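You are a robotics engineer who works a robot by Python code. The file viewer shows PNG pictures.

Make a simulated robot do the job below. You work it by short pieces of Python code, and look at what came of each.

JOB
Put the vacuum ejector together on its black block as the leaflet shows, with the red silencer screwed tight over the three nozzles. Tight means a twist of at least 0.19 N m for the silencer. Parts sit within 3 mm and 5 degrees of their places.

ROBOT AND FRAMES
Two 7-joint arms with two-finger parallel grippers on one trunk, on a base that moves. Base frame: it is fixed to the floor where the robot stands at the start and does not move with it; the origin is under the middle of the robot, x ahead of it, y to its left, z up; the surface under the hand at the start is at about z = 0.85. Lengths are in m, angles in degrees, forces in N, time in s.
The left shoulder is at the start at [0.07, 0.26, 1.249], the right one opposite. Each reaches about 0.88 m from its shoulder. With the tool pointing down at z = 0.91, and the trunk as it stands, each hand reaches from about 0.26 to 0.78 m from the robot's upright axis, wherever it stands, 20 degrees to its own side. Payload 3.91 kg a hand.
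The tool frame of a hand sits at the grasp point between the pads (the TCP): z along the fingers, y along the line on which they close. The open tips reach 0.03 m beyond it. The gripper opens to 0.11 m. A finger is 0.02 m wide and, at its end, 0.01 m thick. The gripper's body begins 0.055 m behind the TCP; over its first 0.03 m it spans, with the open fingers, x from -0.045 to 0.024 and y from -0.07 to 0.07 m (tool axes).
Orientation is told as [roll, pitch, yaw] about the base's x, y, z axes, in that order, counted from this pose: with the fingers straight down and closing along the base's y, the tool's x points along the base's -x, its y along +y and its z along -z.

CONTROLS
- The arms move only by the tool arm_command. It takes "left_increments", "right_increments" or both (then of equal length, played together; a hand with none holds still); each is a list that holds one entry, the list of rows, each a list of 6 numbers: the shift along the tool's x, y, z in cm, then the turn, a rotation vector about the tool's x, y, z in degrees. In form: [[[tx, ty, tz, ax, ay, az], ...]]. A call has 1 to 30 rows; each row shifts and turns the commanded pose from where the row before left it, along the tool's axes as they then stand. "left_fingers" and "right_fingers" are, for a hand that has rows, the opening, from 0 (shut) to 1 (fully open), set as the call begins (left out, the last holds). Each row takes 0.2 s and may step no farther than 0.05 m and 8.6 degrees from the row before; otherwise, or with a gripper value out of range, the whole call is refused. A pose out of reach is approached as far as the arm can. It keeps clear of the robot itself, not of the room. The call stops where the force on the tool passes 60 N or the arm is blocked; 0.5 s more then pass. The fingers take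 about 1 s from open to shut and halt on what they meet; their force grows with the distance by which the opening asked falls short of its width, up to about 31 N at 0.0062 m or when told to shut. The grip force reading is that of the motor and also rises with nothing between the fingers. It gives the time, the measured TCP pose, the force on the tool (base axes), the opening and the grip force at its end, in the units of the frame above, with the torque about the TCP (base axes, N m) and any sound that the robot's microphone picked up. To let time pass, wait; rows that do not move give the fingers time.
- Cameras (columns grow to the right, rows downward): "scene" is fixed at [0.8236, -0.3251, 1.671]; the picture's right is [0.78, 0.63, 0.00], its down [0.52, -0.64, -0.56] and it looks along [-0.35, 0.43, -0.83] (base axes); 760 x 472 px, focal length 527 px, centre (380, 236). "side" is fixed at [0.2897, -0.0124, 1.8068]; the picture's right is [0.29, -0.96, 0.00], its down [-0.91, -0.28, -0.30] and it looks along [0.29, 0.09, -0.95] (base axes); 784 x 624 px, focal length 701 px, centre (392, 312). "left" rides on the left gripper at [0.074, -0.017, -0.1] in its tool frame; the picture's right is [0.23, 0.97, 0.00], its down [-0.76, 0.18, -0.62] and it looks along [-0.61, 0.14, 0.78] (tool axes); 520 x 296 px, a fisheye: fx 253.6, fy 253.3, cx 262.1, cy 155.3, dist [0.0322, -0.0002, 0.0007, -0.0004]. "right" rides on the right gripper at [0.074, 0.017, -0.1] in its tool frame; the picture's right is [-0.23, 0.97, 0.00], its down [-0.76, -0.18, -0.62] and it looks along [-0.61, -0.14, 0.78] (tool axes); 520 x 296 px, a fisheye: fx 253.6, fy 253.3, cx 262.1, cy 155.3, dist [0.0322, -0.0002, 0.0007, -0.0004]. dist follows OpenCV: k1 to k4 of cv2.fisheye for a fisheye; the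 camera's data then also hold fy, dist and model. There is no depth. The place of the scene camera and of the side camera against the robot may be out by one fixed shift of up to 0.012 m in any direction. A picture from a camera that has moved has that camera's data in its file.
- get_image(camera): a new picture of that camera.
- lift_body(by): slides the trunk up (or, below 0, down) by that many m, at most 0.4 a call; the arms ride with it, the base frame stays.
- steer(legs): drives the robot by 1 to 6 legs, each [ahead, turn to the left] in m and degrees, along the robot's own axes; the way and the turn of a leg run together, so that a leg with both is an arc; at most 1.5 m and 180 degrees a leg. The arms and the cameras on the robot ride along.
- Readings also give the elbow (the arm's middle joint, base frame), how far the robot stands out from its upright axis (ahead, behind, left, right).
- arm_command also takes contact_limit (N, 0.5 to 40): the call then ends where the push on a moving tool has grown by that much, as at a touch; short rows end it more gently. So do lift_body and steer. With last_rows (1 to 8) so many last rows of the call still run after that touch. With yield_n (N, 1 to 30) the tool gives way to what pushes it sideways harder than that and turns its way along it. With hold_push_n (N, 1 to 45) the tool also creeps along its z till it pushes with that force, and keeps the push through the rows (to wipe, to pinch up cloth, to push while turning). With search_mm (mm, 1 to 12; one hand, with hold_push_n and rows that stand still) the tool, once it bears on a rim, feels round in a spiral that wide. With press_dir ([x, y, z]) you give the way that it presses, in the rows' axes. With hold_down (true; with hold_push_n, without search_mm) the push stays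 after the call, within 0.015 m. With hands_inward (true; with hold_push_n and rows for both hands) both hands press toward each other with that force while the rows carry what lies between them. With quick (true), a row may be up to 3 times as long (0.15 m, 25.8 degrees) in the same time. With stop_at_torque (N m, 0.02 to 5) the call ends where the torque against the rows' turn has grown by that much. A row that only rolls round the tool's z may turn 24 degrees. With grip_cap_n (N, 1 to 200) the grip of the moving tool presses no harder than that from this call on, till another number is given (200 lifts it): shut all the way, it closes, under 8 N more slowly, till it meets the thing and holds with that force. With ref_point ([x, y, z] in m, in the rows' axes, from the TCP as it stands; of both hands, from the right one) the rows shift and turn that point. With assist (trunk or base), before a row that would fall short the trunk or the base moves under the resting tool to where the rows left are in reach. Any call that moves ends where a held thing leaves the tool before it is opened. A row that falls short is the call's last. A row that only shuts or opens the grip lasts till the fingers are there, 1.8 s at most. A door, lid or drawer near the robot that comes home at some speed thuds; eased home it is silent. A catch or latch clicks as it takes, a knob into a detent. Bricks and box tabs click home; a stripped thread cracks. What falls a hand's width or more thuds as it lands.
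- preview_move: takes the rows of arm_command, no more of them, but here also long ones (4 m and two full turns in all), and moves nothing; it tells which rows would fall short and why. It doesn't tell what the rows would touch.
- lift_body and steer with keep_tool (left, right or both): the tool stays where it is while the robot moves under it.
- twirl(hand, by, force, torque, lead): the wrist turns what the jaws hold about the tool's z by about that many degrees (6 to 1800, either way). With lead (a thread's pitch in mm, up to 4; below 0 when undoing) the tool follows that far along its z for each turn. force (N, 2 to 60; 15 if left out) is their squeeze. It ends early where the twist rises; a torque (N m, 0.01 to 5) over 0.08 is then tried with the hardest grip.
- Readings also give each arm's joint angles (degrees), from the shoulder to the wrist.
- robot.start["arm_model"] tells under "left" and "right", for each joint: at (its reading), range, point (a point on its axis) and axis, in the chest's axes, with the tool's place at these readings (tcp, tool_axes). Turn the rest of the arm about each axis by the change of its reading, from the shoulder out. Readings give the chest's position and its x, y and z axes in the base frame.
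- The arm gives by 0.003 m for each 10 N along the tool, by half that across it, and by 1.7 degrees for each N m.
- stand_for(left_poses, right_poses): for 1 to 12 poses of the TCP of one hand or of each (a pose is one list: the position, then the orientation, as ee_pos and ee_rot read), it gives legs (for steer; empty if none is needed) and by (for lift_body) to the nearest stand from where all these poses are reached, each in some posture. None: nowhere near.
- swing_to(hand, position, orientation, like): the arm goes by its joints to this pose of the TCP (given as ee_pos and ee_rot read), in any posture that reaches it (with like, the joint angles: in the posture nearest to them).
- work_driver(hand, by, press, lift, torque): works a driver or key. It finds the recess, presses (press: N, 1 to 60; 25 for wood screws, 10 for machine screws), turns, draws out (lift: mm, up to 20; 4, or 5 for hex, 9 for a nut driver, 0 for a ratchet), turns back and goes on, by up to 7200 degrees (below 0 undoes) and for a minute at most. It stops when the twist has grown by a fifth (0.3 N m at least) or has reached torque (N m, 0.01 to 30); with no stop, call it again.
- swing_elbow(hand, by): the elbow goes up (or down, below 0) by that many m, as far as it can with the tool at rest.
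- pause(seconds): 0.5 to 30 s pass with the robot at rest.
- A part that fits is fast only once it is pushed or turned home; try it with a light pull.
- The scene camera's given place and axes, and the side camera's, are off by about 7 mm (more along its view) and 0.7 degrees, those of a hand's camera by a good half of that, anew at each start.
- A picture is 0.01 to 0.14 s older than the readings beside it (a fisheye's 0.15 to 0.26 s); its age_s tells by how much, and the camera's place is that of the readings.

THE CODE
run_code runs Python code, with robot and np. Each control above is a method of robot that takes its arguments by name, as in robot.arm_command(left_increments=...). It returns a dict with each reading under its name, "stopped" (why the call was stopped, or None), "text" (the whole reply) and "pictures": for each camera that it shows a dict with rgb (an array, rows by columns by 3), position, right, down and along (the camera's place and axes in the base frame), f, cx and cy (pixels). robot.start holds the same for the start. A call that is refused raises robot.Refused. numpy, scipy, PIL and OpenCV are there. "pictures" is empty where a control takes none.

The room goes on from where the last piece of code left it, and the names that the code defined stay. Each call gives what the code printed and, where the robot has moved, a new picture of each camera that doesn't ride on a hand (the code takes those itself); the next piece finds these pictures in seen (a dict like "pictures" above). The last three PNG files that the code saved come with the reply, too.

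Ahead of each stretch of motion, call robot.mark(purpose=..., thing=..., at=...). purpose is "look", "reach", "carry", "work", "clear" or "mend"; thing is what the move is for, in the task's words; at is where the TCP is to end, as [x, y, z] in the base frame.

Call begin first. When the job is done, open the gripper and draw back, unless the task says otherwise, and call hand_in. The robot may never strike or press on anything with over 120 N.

Request:
begin()

```text
The code runs in /workdir/runs/start0.
t: 0.0
left_ee_pos: [0.5519, 0.3109, 1.126]
left_ee_rot: [-0.1, 0.2, 0.0]
left_ft_force: [0.9, 0.0, 0.8]
left_moment: [0.01, 0.03, 0.0]
left_finger_gap: 0.1099
left_grasp_force: 0.0
left_joint angles: [119.3, 35.3, -113.2, 92.7, -83.6, 23.4, 143.9]
left_elbow: [0.3592, 0.4549, 1.3995]
right_ee_pos: [0.3677, -0.1185, 1.1707]
right_ee_rot: [0.0, -0.1, 0.1]
right_ft_force: [0.2, -0.2, -1.7]
right_moment: [-0.02, -0.02, 0.02]
right_finger_gap: 0.11
right_grasp_force: 0.1
right_joint angles: [119.4, 20.3, -83.4, 130.4, -83.6, 31.6, -156.3]
right_elbow: [0.3834, -0.3598, 1.434]
trunk travel left (down, up): [-0.759, 0.181]
robot x, y, heading: [0.004, -0.0033, 0.1]
stands out: [0.605, 0.284, 0.536, 0.43]
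chest position: [0.0004, -0.0008, 1.2486]
chest axes: [[1.0, 0.0, -0.0002], [0.0, 1.0, -0.0001], [0.0002, 0.0001, 1.0]]
at 0 s; pictures: scene, side
```

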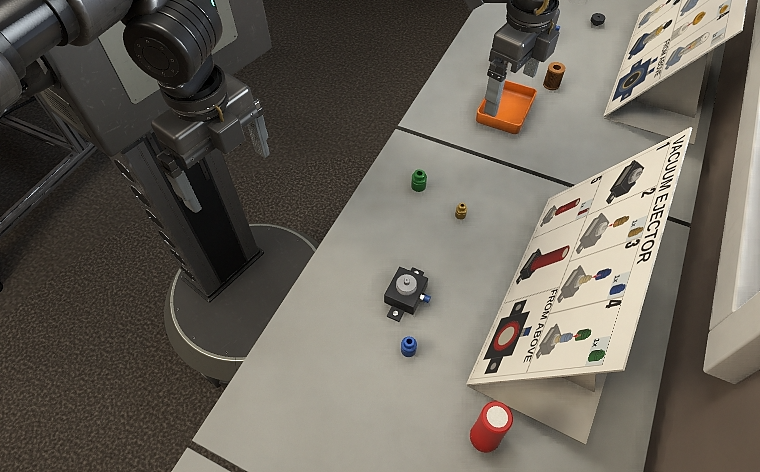

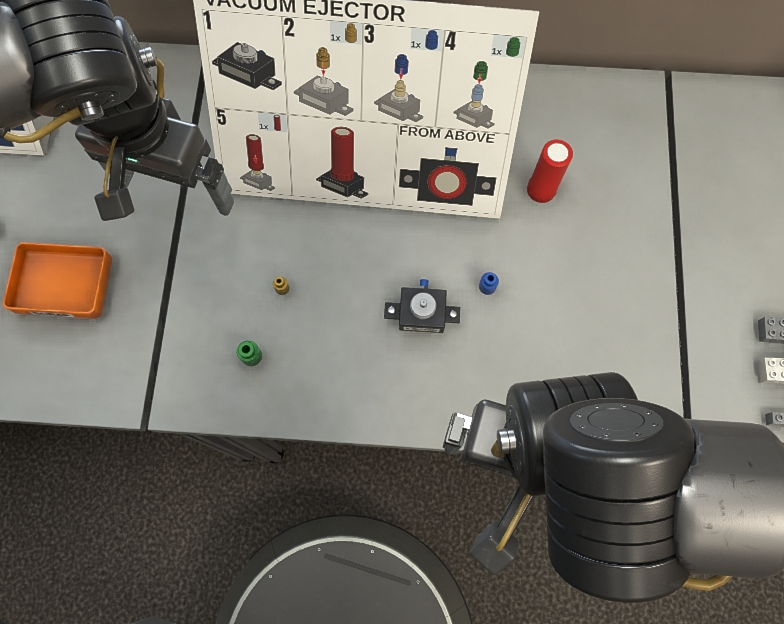

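```python
from PIL import Image
import cv2, json
print({k:(v if k not in('pictures','arm_model','text') else '..') for k,v in robot.start.items()})
print(robot.start['arm_model'])
P={}
for c in ['scene','side','left','right']:
    r=robot.get_image(camera=c)
    P[c]=r['pictures'][c]
    print(c,{k:v for k,v in P[c].items() if k!='rgb'})
def crop(p,box,s,name):
    im=Image.fromarray(p['rgb']).crop(box)
    im=im.resize((int(im.width*s),int(im.height*s)),Image.LANCZOS); im.save(name)
crop(P['side'],(180,0,560,230),4,'a.png')
crop(P['scene'],(450,110,720,400),4,'b.png')
Image.fromarray(np.vstack([P['left']['rgb'],P['right']['rgb']])).resize((1040,1184),Image.LANCZOS).save('c.png')
```

```text
{'stopped': None, 'text': '..', 't': 0.0, 'left_ee_pos': [0.5519, 0.3109, 1.126], 'left_ee_rot': [-0.1, 0.2, 0.0], 'left_ft_force': [0.9, 0.0, 0.8], 'left_moment': [0.01, 0.03, 0.0], 'left_finger_gap': 0.1099, 'left_grasp_force': 0.0, 'left_joint angles': [119.3, 35.3, -113.2, 92.7, -83.6, 23.4, 143.9], 'left_elbow': [0.3592, 0.4549, 1.3995], 'right_ee_pos': [0.3677, -0.1185, 1.1707], 'right_ee_rot': [0.0, -0.1, 0.1], 'right_ft_force': [0.2, -0.2, -1.7], 'right_moment': [-0.02, -0.02, 0.02], 'right_finger_gap': 0.11, 'right_grasp_force': 0.1, 'right_joint angles': [119.4, 20.3, -83.4, 130.4, -83.6, 31.6, -156.3], 'right_elbow': [0.3834, -0.3598, 1.434], 'trunk travel left (down, up)': [-0.759, 0.181], 'robot x, y, heading': [0.004, -0.0033, 0.1], 'stands out': [0.605, 0.284, 0.536, 0.43], 'chest position': [0.0004, -0.0008, 1.2486], 'chest axes': [[1.0, 0.0, -0.0002], [0.0, 1.0, -0.0001], [0.0002, 0.0001, 1.0]], 'pictures': '..', 'arm_model': '..'}
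{'left': {'at': [119.35, 35.33, -113.19, 92.74, -83.65, 23.38, 143.85], 'range': [[-66.0, 170.0], [-23.0, 147.0], [-147.0, 147.0], [2.0, 144.0], [-84.0, 84.0], [-115.0, 115.0], [-172.0, 172.0]], 'point': [[0.0698, 0.1877, 0.0001], [0.0698, 0.2601, 0.0001], [0.1505, 0.3257, 0.0455], [0.3592, 0.4556, 0.1489], [0.5265, 0.2922, 0.1376], [0.5512, 0.3103, 0.0664], [0.5512, 0.3102, 0.0114]], 'axis': [[0.0, -1.0, -0.0001], [-0.4903, -0.0001, 0.8716], [-0.7111, -0.5783, -0.4], [0.2522, 0.3213, -0.9128], [-0.7416, -0.5418, -0.3956], [-0.5899, 0.8074, 0.0], [0.0011, 0.0007, 1.0]], 'slides': [False, False, False, False, False, False, False], 'tcp': [0.551, 0.3101, -0.1236], 'tool_axes': [[-1.0, -0.0001, 0.0011], [-0.0001, 1.0, -0.0007], [-0.0011, -0.0007, -1.0]]}, 'right': {'at': [119.38, 20.25, -83.4, 130.43, -83.65, 31.64, -156.34], 'range': [[-66.0, 170.0], [-23.0, 147.0], [-147.0, 147.0], [2.0, 144.0], [-84.0, 84.0], [-115.0, 115.0], [-172.0, 172.0]], 'point': [[0.0698, -0.1879, 0.0001], [0.0698, -0.2602, 0.0001], [0.1626, -0.2995, 0.0523], [0.3866, -0.3624, 0.1826], [0.3307, -0.1351, 0.1771], [0.368, -0.1187, 0.1111], [0.368, -0.1187, 0.0561]], 'axis': [[0.0, -1.0, -0.0001], [0.4908, 0.0001, -0.8713], [0.8174, -0.3462, 0.4605], [-0.5222, -0.1079, 0.846], [0.7799, 0.3409, 0.5249], [-0.4007, 0.9162, 0.0003], [0.0002, 0.0004, -1.0]], 'slides': [False, False, False, False, False, False, False], 'tcp': [0.3681, -0.1187, -0.0789], 'tool_axes': [[-1.0, 0.0008, -0.0002], [0.0008, 1.0, 0.0004], [0.0002, 0.0004, -1.0]]}}
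scene {'position': array([ 0.8236, -0.3251,  1.671 ]), 'right': array([0.777 , 0.6295, 0.    ]), 'down': array([ 0.5217, -0.644 , -0.5596]), 'along': array([-0.3523,  0.4348, -0.8287]), 'f': 527.4, 'cx': 380.0, 'cy': 236.0, 'age_s': 0.062}
side {'position': array([ 0.2897, -0.0124,  1.8068]), 'right': array([ 0.2907, -0.9568,  0.    ]), 'down': array([-0.9131, -0.2775, -0.2988]), 'along': array([ 0.2859,  0.0869, -0.9543]), 'f': 700.9, 'cx': 392.0, 'cy': 312.0, 'age_s': 0.101}
left {'position': array([0.4787, 0.2922, 1.2238]), 'right': array([-2.261e-01,  9.741e-01,  5.000e-04]), 'down': array([0.7624, 0.1767, 0.6224]), 'along': array([ 0.6063,  0.1411, -0.7827]), 'f': 253.6, 'cx': 262.1, 'cy': 155.3, 'fy': 253.3, 'dist': array([ 0.0322, -0.0002,  0.0007, -0.0004]), 'model': 'fisheye', 'age_s': 0.234}
right {'position': array([ 0.2956, -0.0992,  1.2684]), 'right': array([ 2.282e-01,  9.736e-01, -1.000e-04]), 'down': array([ 0.7615, -0.1784,  0.623 ]), 'along': array([ 0.6066, -0.1423, -0.7822]), 'f': 253.6, 'cx': 262.1, 'cy': 155.3, 'fy': 253.3, 'dist': array([ 0.0322, -0.0002,  0.0007, -0.0004]), 'model': 'fisheye', 'age_s': 0.186}
at 0 s; pictures: a.png, b.png, c.png
```

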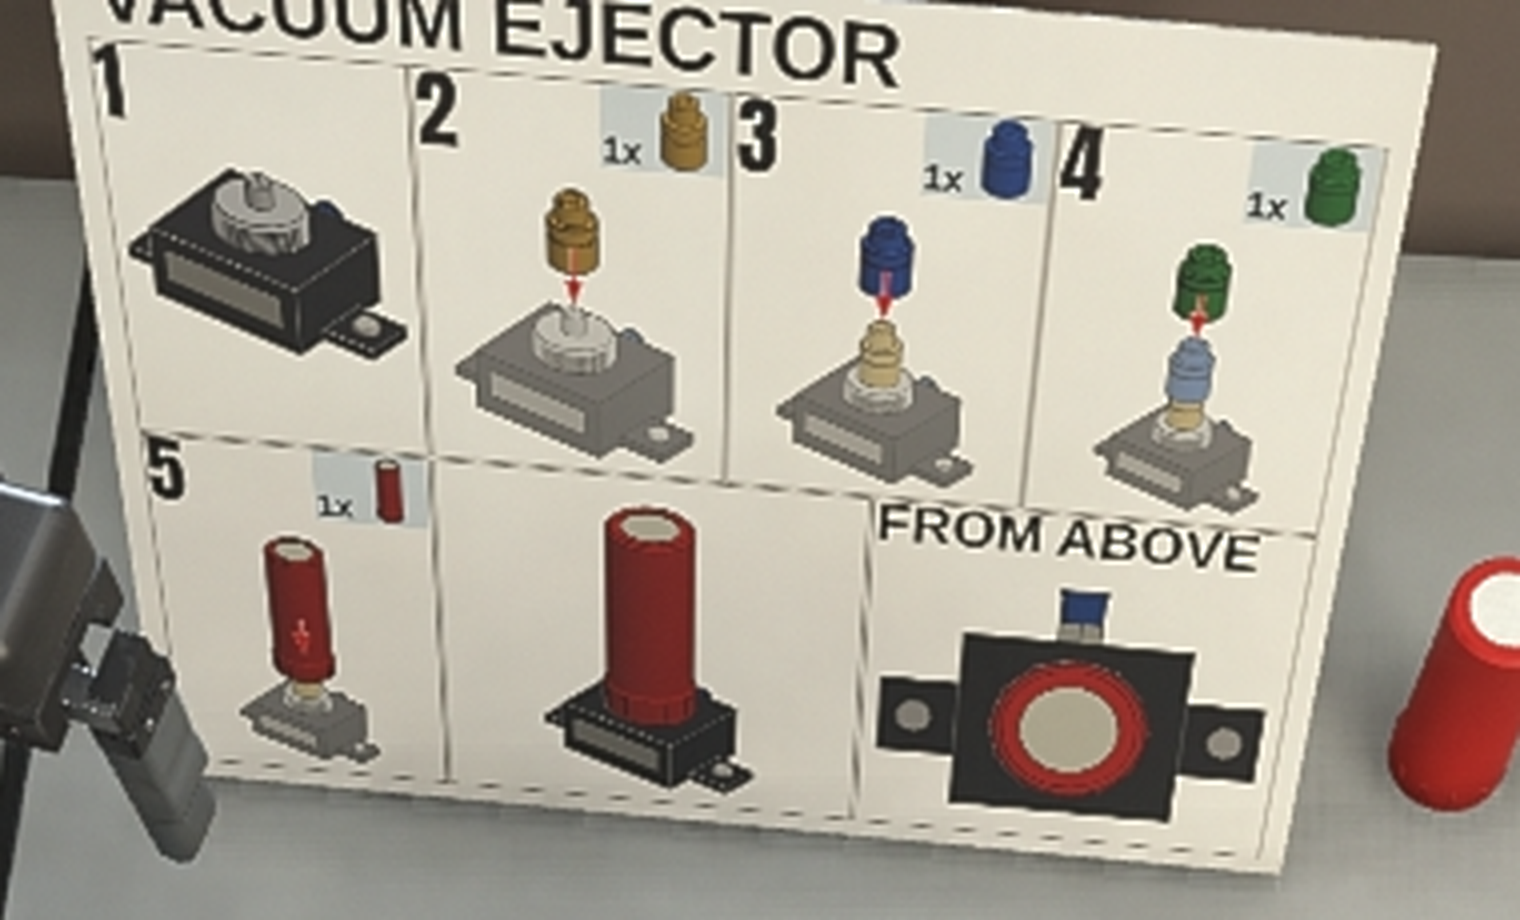

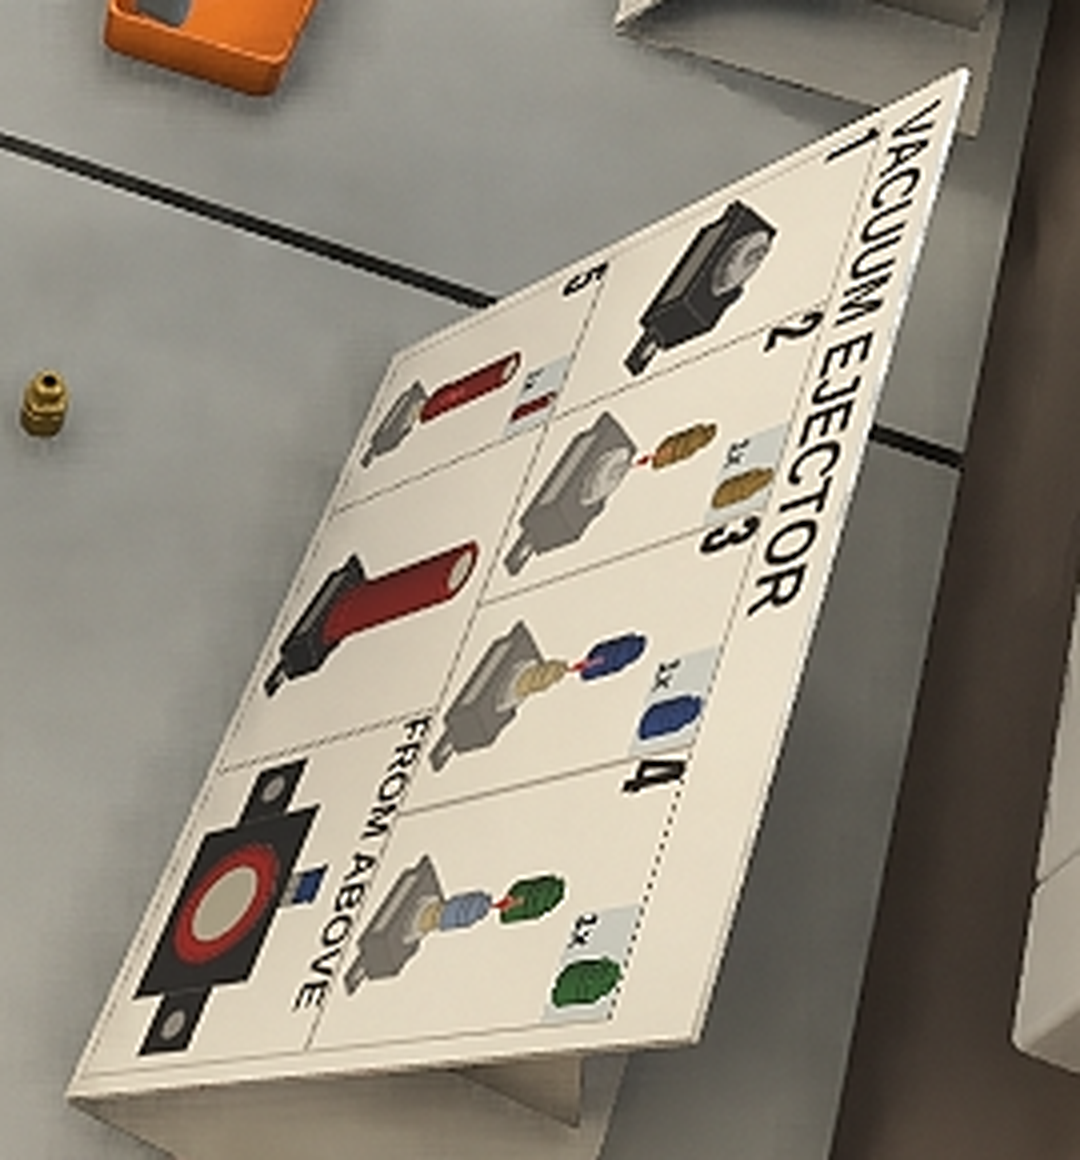

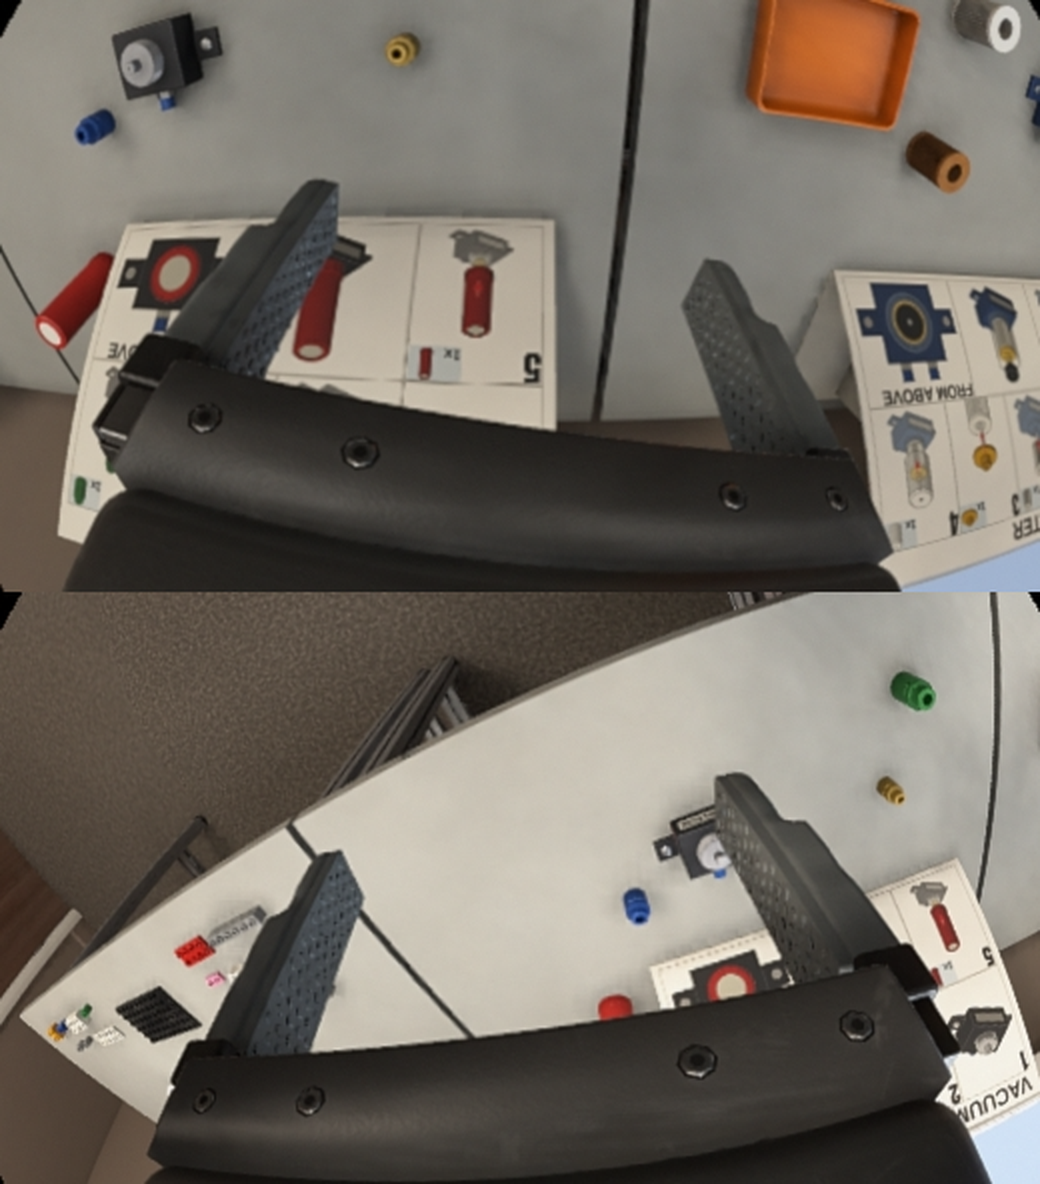

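```python
def avgimg(c,n=6):
    ps=[robot.get_image(camera=c)['pictures'][c] for i in range(n)]
    p=dict(ps[-1]); p['rgb']=np.mean([q['rgb'].astype(float) for q in ps],0).round().astype(np.uint8); return p
for c in ['scene','side','left','right']: P[c]=avgimg(c)
def tiles(items,name,half=24,s=10,cols=4):
    from PIL import ImageDraw
    ims=[]
    for it in items:
        p,(u,v)=it[:2]; h=it[2] if len(it)>2 else half
        u=int(round(u));v=int(round(v))
        sc=half*s/h
        im=Image.fromarray(p['rgb']).crop((u-h,v-h,u+h,v+h)).resize((2*half*s,2*half*s),Image.BICUBIC)
        d=ImageDraw.Draw(im)
        st=10 if h<=40 else 20
        for x in range((u-h)//st*st+st,u+h,st):
            X=(x-(u-h)+.5)*sc; d.line([(X,0),(X,8)],fill=(255,255,0)); d.text((X+2,8),str(x),fill=(255,255,0))
        for y in range((v-h)//st*st+st,v+h,st):
            Y=(y-(v-h)+.5)*sc; d.line([(0,Y),(8,Y)],fill=(255,255,0)); d.text((10,Y-5),str(y),fill=(255,255,0))
        ims.append(im)
    W=2*half*s; rows=(len(ims)+cols-1)//cols
    o=Image.new('RGB',(W*min(cols,len(ims)),W*rows))
    for i,im in enumerate(ims): o.paste(im,((i%cols)*W,(i//cols)*W))
    o.save(name)
tiles([(P['side'],(281,286)),(P['side'],(489,283)),(P['side'],(249,353)),(P['scene'],(461,211)),(P['scene'],(409,346)),(P['scene'],(419,180))],'a.png',half=20,s=12,cols=3)
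tiles([(P['side'],(423,308),44),(P['side'],(550,171),44),(P['scene'],(408,293),44),(P['scene'],(491,427),44)],'b.png',half=30,s=12,cols=2)
tiles([(P['left'],(201,25)),(P['left'],(47,63)),(P['left'],(80,30),36),(P['right'],(445,99)),(P['right'],(318,157)),(P['right'],(456,50))],'c.png',half=20,s=12,cols=3)
```

```text
at 0 s; pictures: a.png, b.png, c.png
```

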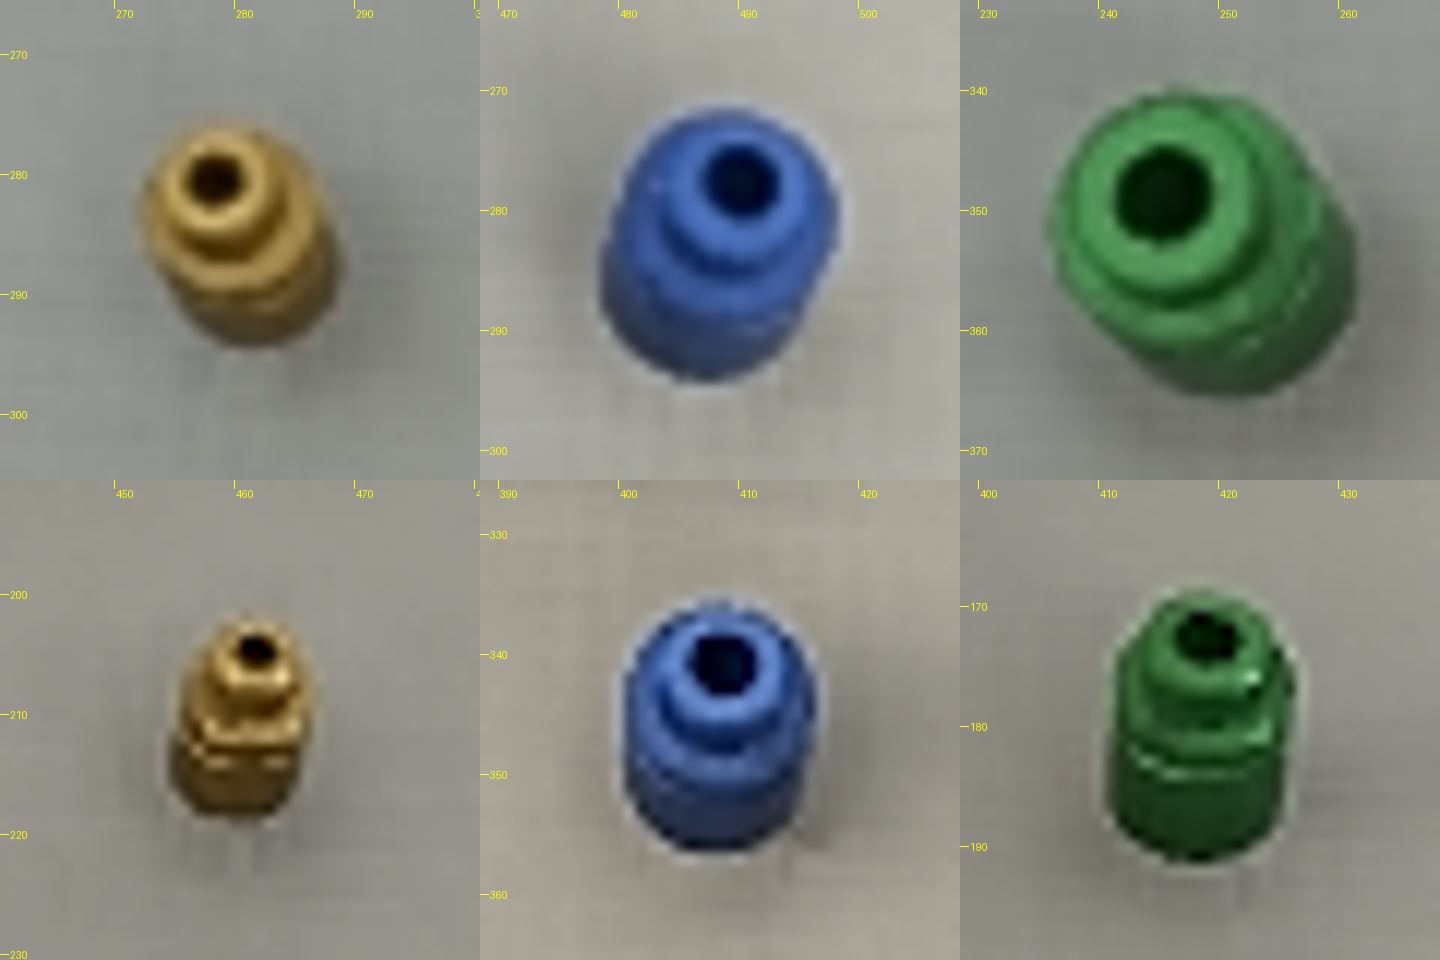

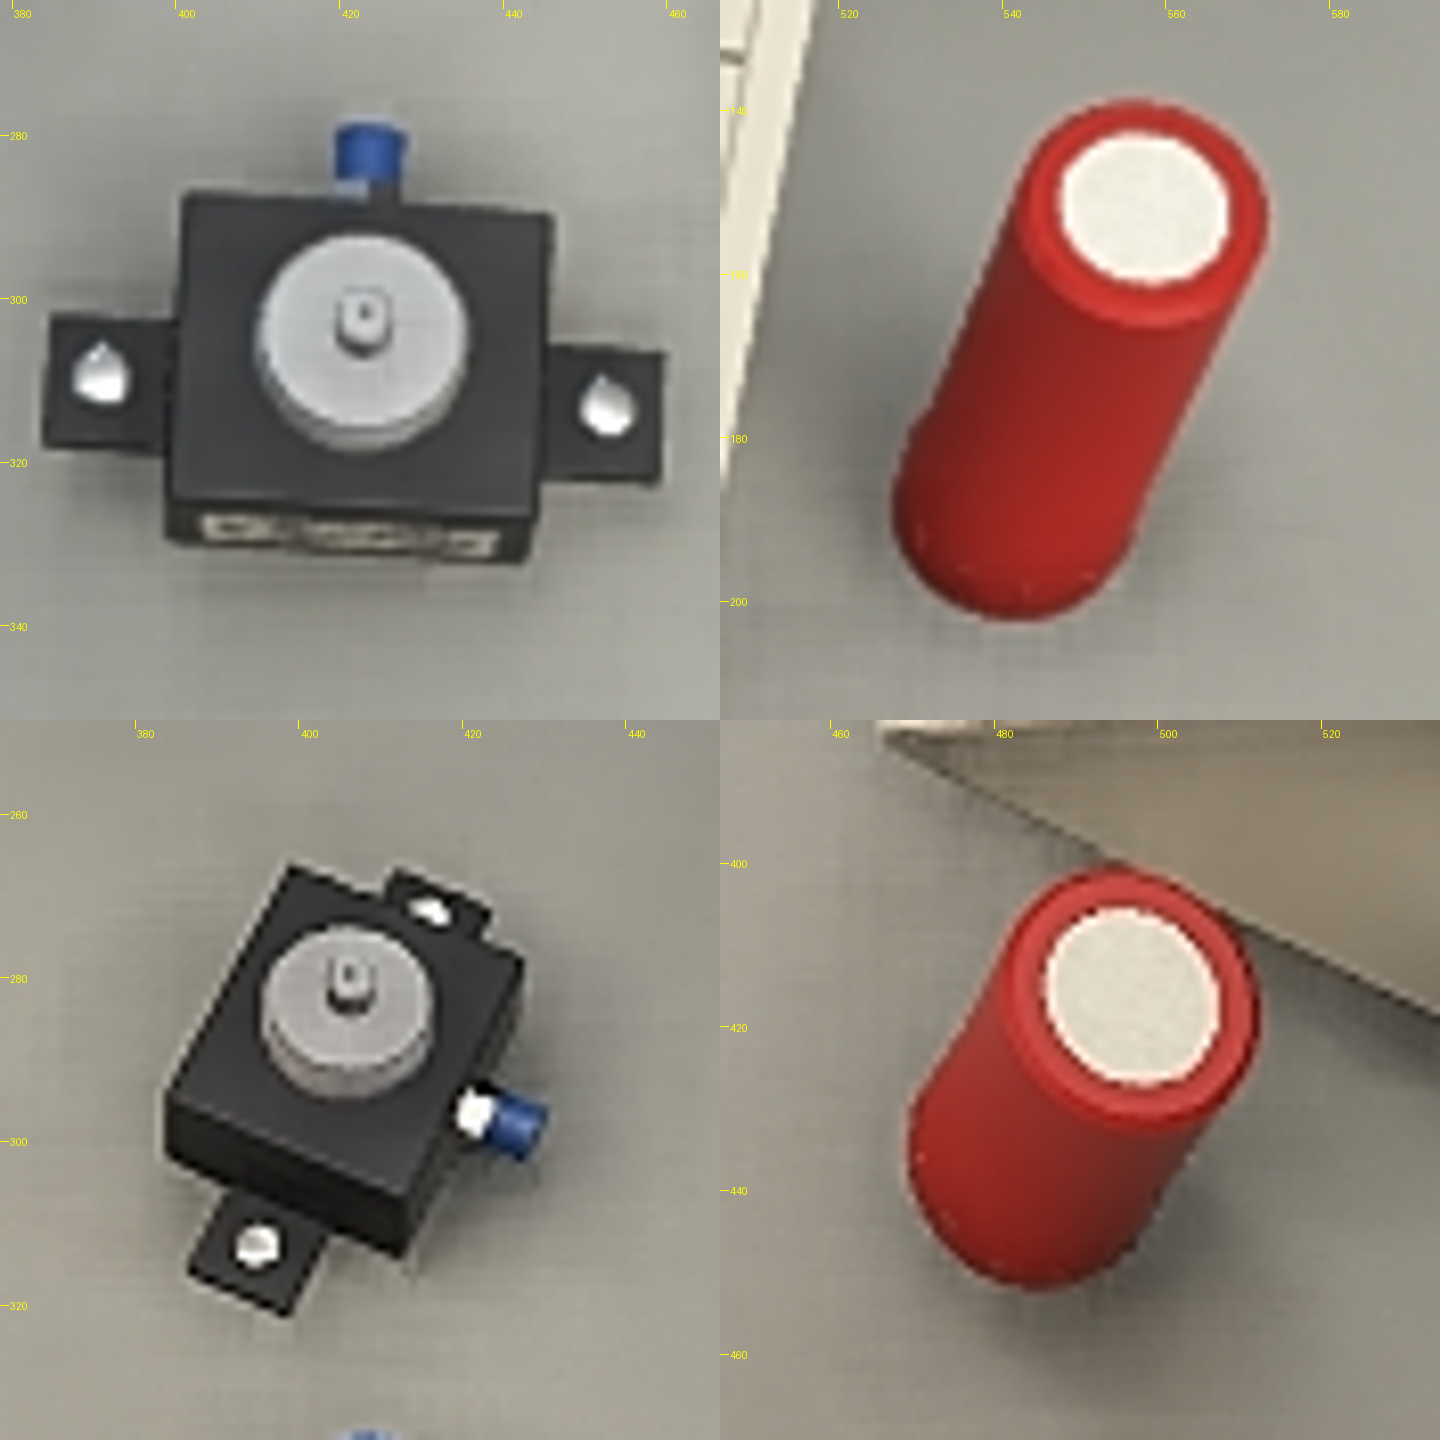

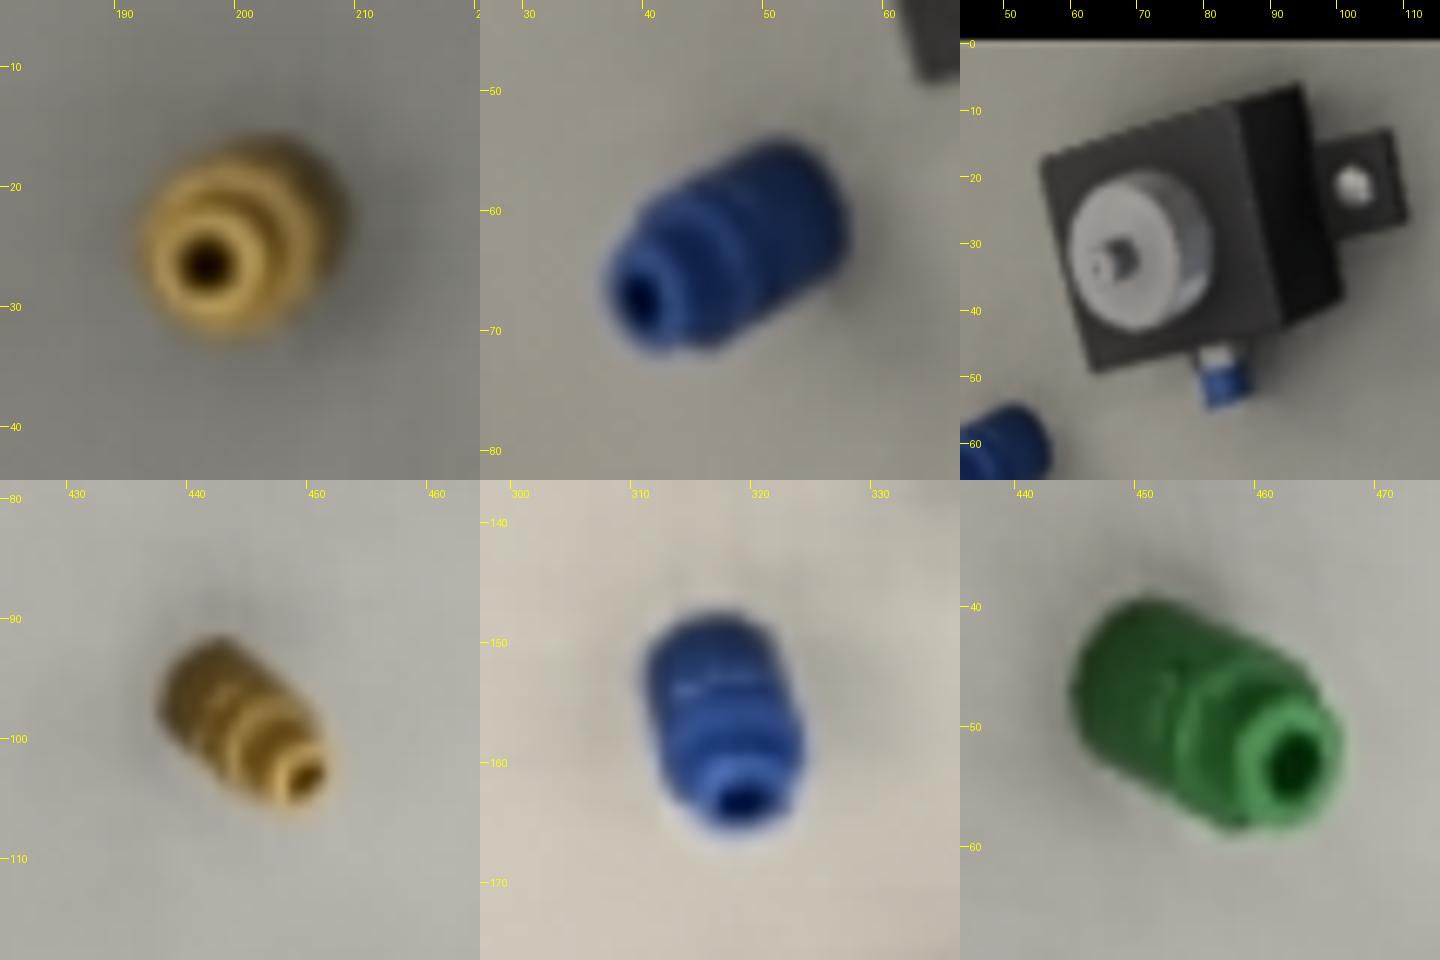

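```python
from scipy.spatial.transform import Rotation as Rot
from scipy.optimize import least_squares
def camR(p): 
    M=np.array([p['right'],p['down'],p['along']]).T
    U,_,Vt=np.linalg.svd(M); return U@Vt
def projc(p,c):
    c=np.atleast_2d(c)
    if p.get('model')=='fisheye':
        r=np.hypot(c[:,0],c[:,1]); th=np.arctan2(r,c[:,2]); k=p['dist']
        td=th*(1+k[0]*th**2+k[1]*th**4+k[2]*th**6+k[3]*th**8)
        s=td/np.maximum(r,1e-12)
        return np.c_[p['cx']+p['f']*c[:,0]*s,p['cy']+p['fy']*c[:,1]*s]
    return np.c_[p['cx']+p['f']*c[:,0]/c[:,2],p['cy']+p['f']*c[:,1]/c[:,2]]
def corr(p,d):
    R=camR(p); o=np.array(p['position'])
    if d is None: return R,o
    return R@Rot.from_rotvec(d[3:]).as_matrix(), o+R@d[:3]
def proj(p,X,d=None):
    R,o=corr(p,d); return projc(p,(np.atleast_2d(X)-o)@R)
def ray(p,uv,d=None):
    R,o=corr(p,d)
    if p.get('model')=='fisheye':
        x=(uv[0]-p['cx'])/p['f'];y=(uv[1]-p['cy'])/p['fy'];td=np.hypot(x,y);th=td;k=p['dist']
        for i in range(20): th=td/(1+k[0]*th**2+k[1]*th**4+k[2]*th**6+k[3]*th**8)
        v=np.array([x/td*np.sin(th),y/td*np.sin(th),np.cos(th)])
    else:
        v=np.array([(uv[0]-p['cx'])/p['f'],(uv[1]-p['cy'])/p['f'],1]);v/=np.linalg.norm(v)
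    return o,R@v
def onz(p,uv,z,d=None):
    o,v=ray(p,uv,d); return o+v*(z-o[2])/v[2]
def tri(rs):
    A=np.zeros((3,3));b=np.zeros(3)
    for o,v in rs:
        M=np.eye(3)-np.outer(v,v);A+=M;b+=M@o
    return np.linalg.solve(A,b)
def T(c,h,W,X,Y): 
    sc=W/(2*h); return (c[0]-h+(X%W)/sc-.5,c[1]-h+(Y%W)/sc-.5)
obs={
 'Y':{'side':T((281,286),20,480,215,181),'scene':T((461,211),20,480,256,651),'left':T((201,25),20,480,207,266),'right':T((445,99),20,480,306,777)},
 'B':{'side':T((489,283),20,480,741,181),'scene':T((409,346),20,480,724,664),'left':T((47,63),20,480,639,301),'right':T((318,157),20,480,742,802)},
 'G':{'side':T((249,353),20,480,1163,193),'scene':T((419,180),20,480,1207,637),'right':T((456,50),20,480,1293,765)},
 'pin':{'side':T((423,308),44,720,365,311),'scene':T((408,293),44,720,350,973),'left':T((80,30),36,480,1098,266)},
 'sil':{'side':T((550,171),44,720,1144,208),'scene':T((491,427),44,720,1132,996),'left':(24,167)},
 'cFL':{'side':T((423,308),44,720,184,191),'scene':T((408,293),44,720,526,961),'left':T((80,30),36,480,1283,330)},
 'cFR':{'side':T((423,308),44,720,555,213),'scene':T((408,293),44,720,410,1202),'left':T((80,30),36,480,1092,375)},
 'cNL':{'side':T((423,308),44,720,164,494),'scene':T((408,293),44,720,291,863),'left':T((80,30),36,480,1234,100)},
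 'cNR':{'side':T((423,308),44,720,538,515),'scene':T((408,293),44,720,163,1094),'left':T((80,30),36,480,1038,158)},
 'sL':{'side':T((423,308),44,720,102,374),'left':T((80,30),36,480,1353,186)},
 'sR':{'side':T((423,308),44,720,608,405),'scene':T((408,293),44,720,258,1246),'right':(333.5,129.5)},
 'lfL':{'scene':(548,198.6),'left':(277,109.7),'right':(478.5,133)},
 'lfR':{'side':(499.8,218.3),'scene':(466.4,384.3),'left':(63.5,112),'right':(324.5,187)},
 'lfTR':{'side':(538.8,10.7),'scene':(623.5,370.2)},
}
names=list(obs); cams=['scene','side','left','right']
X0=np.array([tri([ray(P[c],uv) for c,uv in obs[n].items()]) for n in names])
for n,x in zip(names,X0): print(n,x.round(4),{c:(proj(P[c],x)[0]-uv).round(1).tolist() for c,uv in obs[n].items()})
def res(v):
    D=v[:24].reshape(4,6);X=v[24:].reshape(-1,3);r=[]
    for n,x in zip(names,X):
        for c,uv in obs[n].items(): r+=list((proj(P[c],x,D[cams.index(c)])[0]-uv)/(0.3 if n in('Y','B','G','pin') else 0.7))
    for i in range(4):
        sp,sr=(0.008,0.5) if i<2 else (0.0025,0.3)
        r+=list(D[i,:3]/sp)+list(np.degrees(D[i,3:])/sr)
    return np.array(r)
s=least_squares(res,np.r_[np.zeros(24),X0.ravel()],x_scale=0.001)
D=dict(zip(cams,s.x[:24].reshape(4,6)));X=dict(zip(names,s.x[24:].reshape(-1,3)))
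for c in cams: print(c,(D[c][:3]*1000).round(1),np.degrees(D[c][3:]).round(2))
for n in names: print(n,X[n].round(4),{c:(proj(P[c],X[n],D[c])[0]-uv).round(1).tolist() for c,uv in obs[n].items()})
```

```text
Y [0.5582 0.2309 0.8839] {'side': [2.8, 5.0], 'scene': [-5.1, 1.3], 'left': [5.4, 6.3], 'right': [2.6, 2.9]}
B [ 0.6457 -0.051   0.8886] {'side': [2.8, 5.6], 'scene': [-7.0, 2.2], 'left': [3.1, 4.2], 'right': [5.6, 2.6]}
G [0.4545 0.2494 0.8788] {'side': [-2.0, 3.2], 'scene': [-1.0, 2.8], 'right': [2.3, 2.6]}
pin [0.5807 0.0319 0.9113] {'side': [0.3, 2.7], 'scene': [-4.5, -1.9], 'left': [2.5, 7.2]}
sil [ 0.8161 -0.0859  0.9704] {'side': [0.9, 3.6], 'scene': [-5.7, -0.6], 'left': [2.9, 5.6]}
cFL [0.6001 0.0673 0.8892] {'side': [1.1, 2.5], 'scene': [-4.6, -1.9], 'left': [2.9, 7.1]}
cFR [0.6147 0.0075 0.8883] {'side': [0.1, 2.4], 'scene': [-5.0, -1.6], 'left': [2.5, 6.7]}
cNL [0.5479 0.0558 0.8901] {'side': [0.7, 2.3], 'scene': [-4.3, -2.2], 'left': [2.5, 7.1]}
cNR [ 0.5616 -0.0039  0.8894] {'side': [-0.2, 2.8], 'scene': [-4.2, -1.9], 'left': [2.0, 6.8]}
sL [0.5642 0.0749 0.8805] {'side': [-1.7, 4.2], 'left': [-1.0, 4.2]}
sR [ 0.5955 -0.0106  0.8501] {'side': [0.3, 3.3], 'scene': [-2.8, 4.2], 'right': [5.2, 2.0]}
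lfL [0.6725 0.3678 0.8543] {'scene': [-5.0, 2.6], 'left': [3.0, 4.2], 'right': [0.7, 0.5]}
lfR [ 0.7528 -0.0419  0.8569] {'side': [2.4, 5.2], 'scene': [-7.4, 3.2], 'left': [3.0, 3.8], 'right': [4.5, 2.3]}
lfTR [ 0.9023 -0.0077  1.1223] {'side': [0.0, 0.1], 'scene': [0.1, -0.0]}
scene [-14.1   5.2  -7.5] [ 0.2  -0.47  0.34]
side [ 4.1 11.1 -1. ] [-0.32  0.25  0.11]
left [ 0.1  0.3 -0.8] [ 0.07 -0.02 -0.04]
right [2.4 0.3 1.5] [-0.12  0.12 -0.22]
Y [0.5497 0.2226 0.8859] {'side': [0.1, -0.1], 'scene': [-0.0, -0.0], 'left': [0.1, -0.1], 'right': [-0.1, 0.1]}
B [ 0.6379 -0.0582  0.8889] {'side': [0.1, -0.0], 'scene': [-0.0, 0.1], 'left': [-0.0, -0.1], 'right': [0.3, -0.0]}
G [0.4435 0.2304 0.8943] {'side': [0.0, -0.0], 'scene': [0.0, -0.0], 'right': [0.0, -0.0]}
pin [0.572  0.0209 0.9044] {'side': [-0.1, 0.2], 'scene': [0.1, 0.0], 'left': [-0.1, 0.1]}
sil [ 0.8095 -0.0969  0.9643] {'side': [0.1, -0.2], 'scene': [-0.1, -0.1], 'left': [0.1, -0.3]}
cFL [0.5915 0.057  0.8819] {'side': [0.2, -0.1], 'scene': [-0.1, -0.2], 'left': [0.2, 0.0]}
cFR [ 0.6062 -0.0037  0.8812] {'side': [-0.3, -0.2], 'scene': [-0.3, 0.2], 'left': [-0.1, 0.0]}
cNL [0.5386 0.045  0.8824] {'side': [0.1, 0.1], 'scene': [0.1, -0.1], 'left': [0.1, 0.1]}
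cNR [ 0.5526 -0.0155  0.8822] {'side': [-0.2, 0.5], 'scene': [0.3, 0.2], 'left': [-0.3, 0.3]}
sL [0.5622 0.0632 0.8605] {'side': [-0.1, 0.1], 'left': [-0.0, 0.1]}
sR [ 0.5823 -0.0216  0.8606] {'side': [-0.2, -0.1], 'scene': [0.2, -0.2], 'right': [-0.6, -0.0]}
lfL [0.6636 0.3598 0.8593] {'scene': [0.1, -0.3], 'left': [-0.2, 0.3], 'right': [-0.2, -0.5]}
lfR [ 0.7447 -0.0489  0.857 ] {'side': [-0.5, -0.3], 'scene': [-0.5, 0.3], 'left': [-0.0, -0.1], 'right': [-0.0, 0.3]}
lfTR [ 0.8924 -0.0202  1.1148] {'side': [0.0, 0.0], 'scene': [0.0, -0.0]}
at 0 s; pictures: none, as the robot has not moved
```

```python
from PIL import ImageDraw
def circ(c,r,n=72):
    a=np.linspace(0,2*np.pi,n+1); return np.c_[c[0]+r*np.cos(a),c[1]+r*np.sin(a),np.full(n+1,c[2])]
def ov(items,name,W=480,cols=3):
    # item: p,d,center_uv,half,[curves]
    ims=[]
    for p,d,(u,v),h,curves in items:
        u=int(round(u));v=int(round(v));sc=W/(2*h)
        im=Image.fromarray(p['rgb']).crop((u-h,v-h,u+h,v+h)).resize((W,W),Image.BICUBIC);dr=ImageDraw.Draw(im)
        for cv in curves:
            q=(proj(p,cv,d)-[u-h,v-h]+.5)*sc
            for a in q: dr.ellipse([a[0]-.8,a[1]-.8,a[0]+.8,a[1]+.8],fill=(255,0,255))
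        st=10 if h<=40 else 20
        for x in range((u-h)//st*st+st,u+h,st):
            Xx=(x-(u-h)+.5)*sc; dr.line([(Xx,0),(Xx,8)],fill=(255,255,0)); dr.text((Xx+2,8),str(x),fill=(255,255,0))
        for y in range((v-h)//st*st+st,v+h,st):
            Yy=(y-(v-h)+.5)*sc; dr.line([(0,Yy),(8,Yy)],fill=(255,255,0)); dr.text((10,Yy-5),str(y),fill=(255,255,0))
        ims.append(im)
    rows=(len(ims)+cols-1)//cols
    o=Image.new('RGB',(W*min(cols,len(ims)),W*rows))
    for i,im in enumerate(ims): o.paste(im,((i%cols)*W,(i//cols)*W))
    o.save(name)
# block's bottom corners -> table z
for n,c,uv in [('cNR','scene',T((408,293),44,720,164,1150)),('cFR','scene',T((408,293),44,720,403,1261)),('cNR','side',T((423,308),44,720,528,564)),('cNL','side',T((423,308),44,720,164,544)),('cNL','left',T((80,30),36,480,1303,82)),('cFL','left',T((80,30),36,480,1345,298))]:
    print(n,c,tri([ray(P[c],uv,D[c]),(X[n],np.array([0,0,1.]))]).round(4))
zt=0.855
shape={'Y':[(0,.010),(.021,.010),(None,.006)],'B':[(0,.0125),(.024,.0125),(None,.008)],'G':[(0,.014),(.028,.014),(None,.010)],'sil':[(0,.0225),(.014,.0225),(None,.021)]}
it=[]
for c in ['side','scene','right']:
    for n in 'YBG':
        x=X[n]; it.append((P[c],D[c],proj(P[c],x-[0,0,.015],D[c])[0],18,[circ([x[0],x[1],x[2] if h is None else zt+h],r) for h,r in shape[n]]))
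ov(it,'a.png')
it=[]
for c in ['side','scene','left']:
    x=X['sil']; it.append((P[c],D[c],proj(P[c],x-[0,0,.05],D[c])[0],38,[circ([x[0],x[1],x[2] if h is None else zt+h],r) for h,r in shape['sil']]))
for c in ['side','scene','left']:
    x=X['pin']; it.append((P[c],D[c],proj(P[c],x-[0,0,.01],D[c])[0],18,[circ([x[0],x[1],h],r) for h,r in [(.882,.0175),(.894,.0175),(.894,.0045),(.9044,.0035)]]))
ov(it,'b.png')
```

```text
cNR scene [ 0.5525 -0.0157  0.8577]
cFR scene [ 0.6063 -0.0037  0.8547]
cNR side [ 0.5526 -0.0159  0.8545]
cNL side [0.5387 0.0449 0.852 ]
cNL left [0.5387 0.045  0.8546]
cFL left [0.5913 0.0569 0.8547]
at 0 s; pictures: a.png, b.png
```

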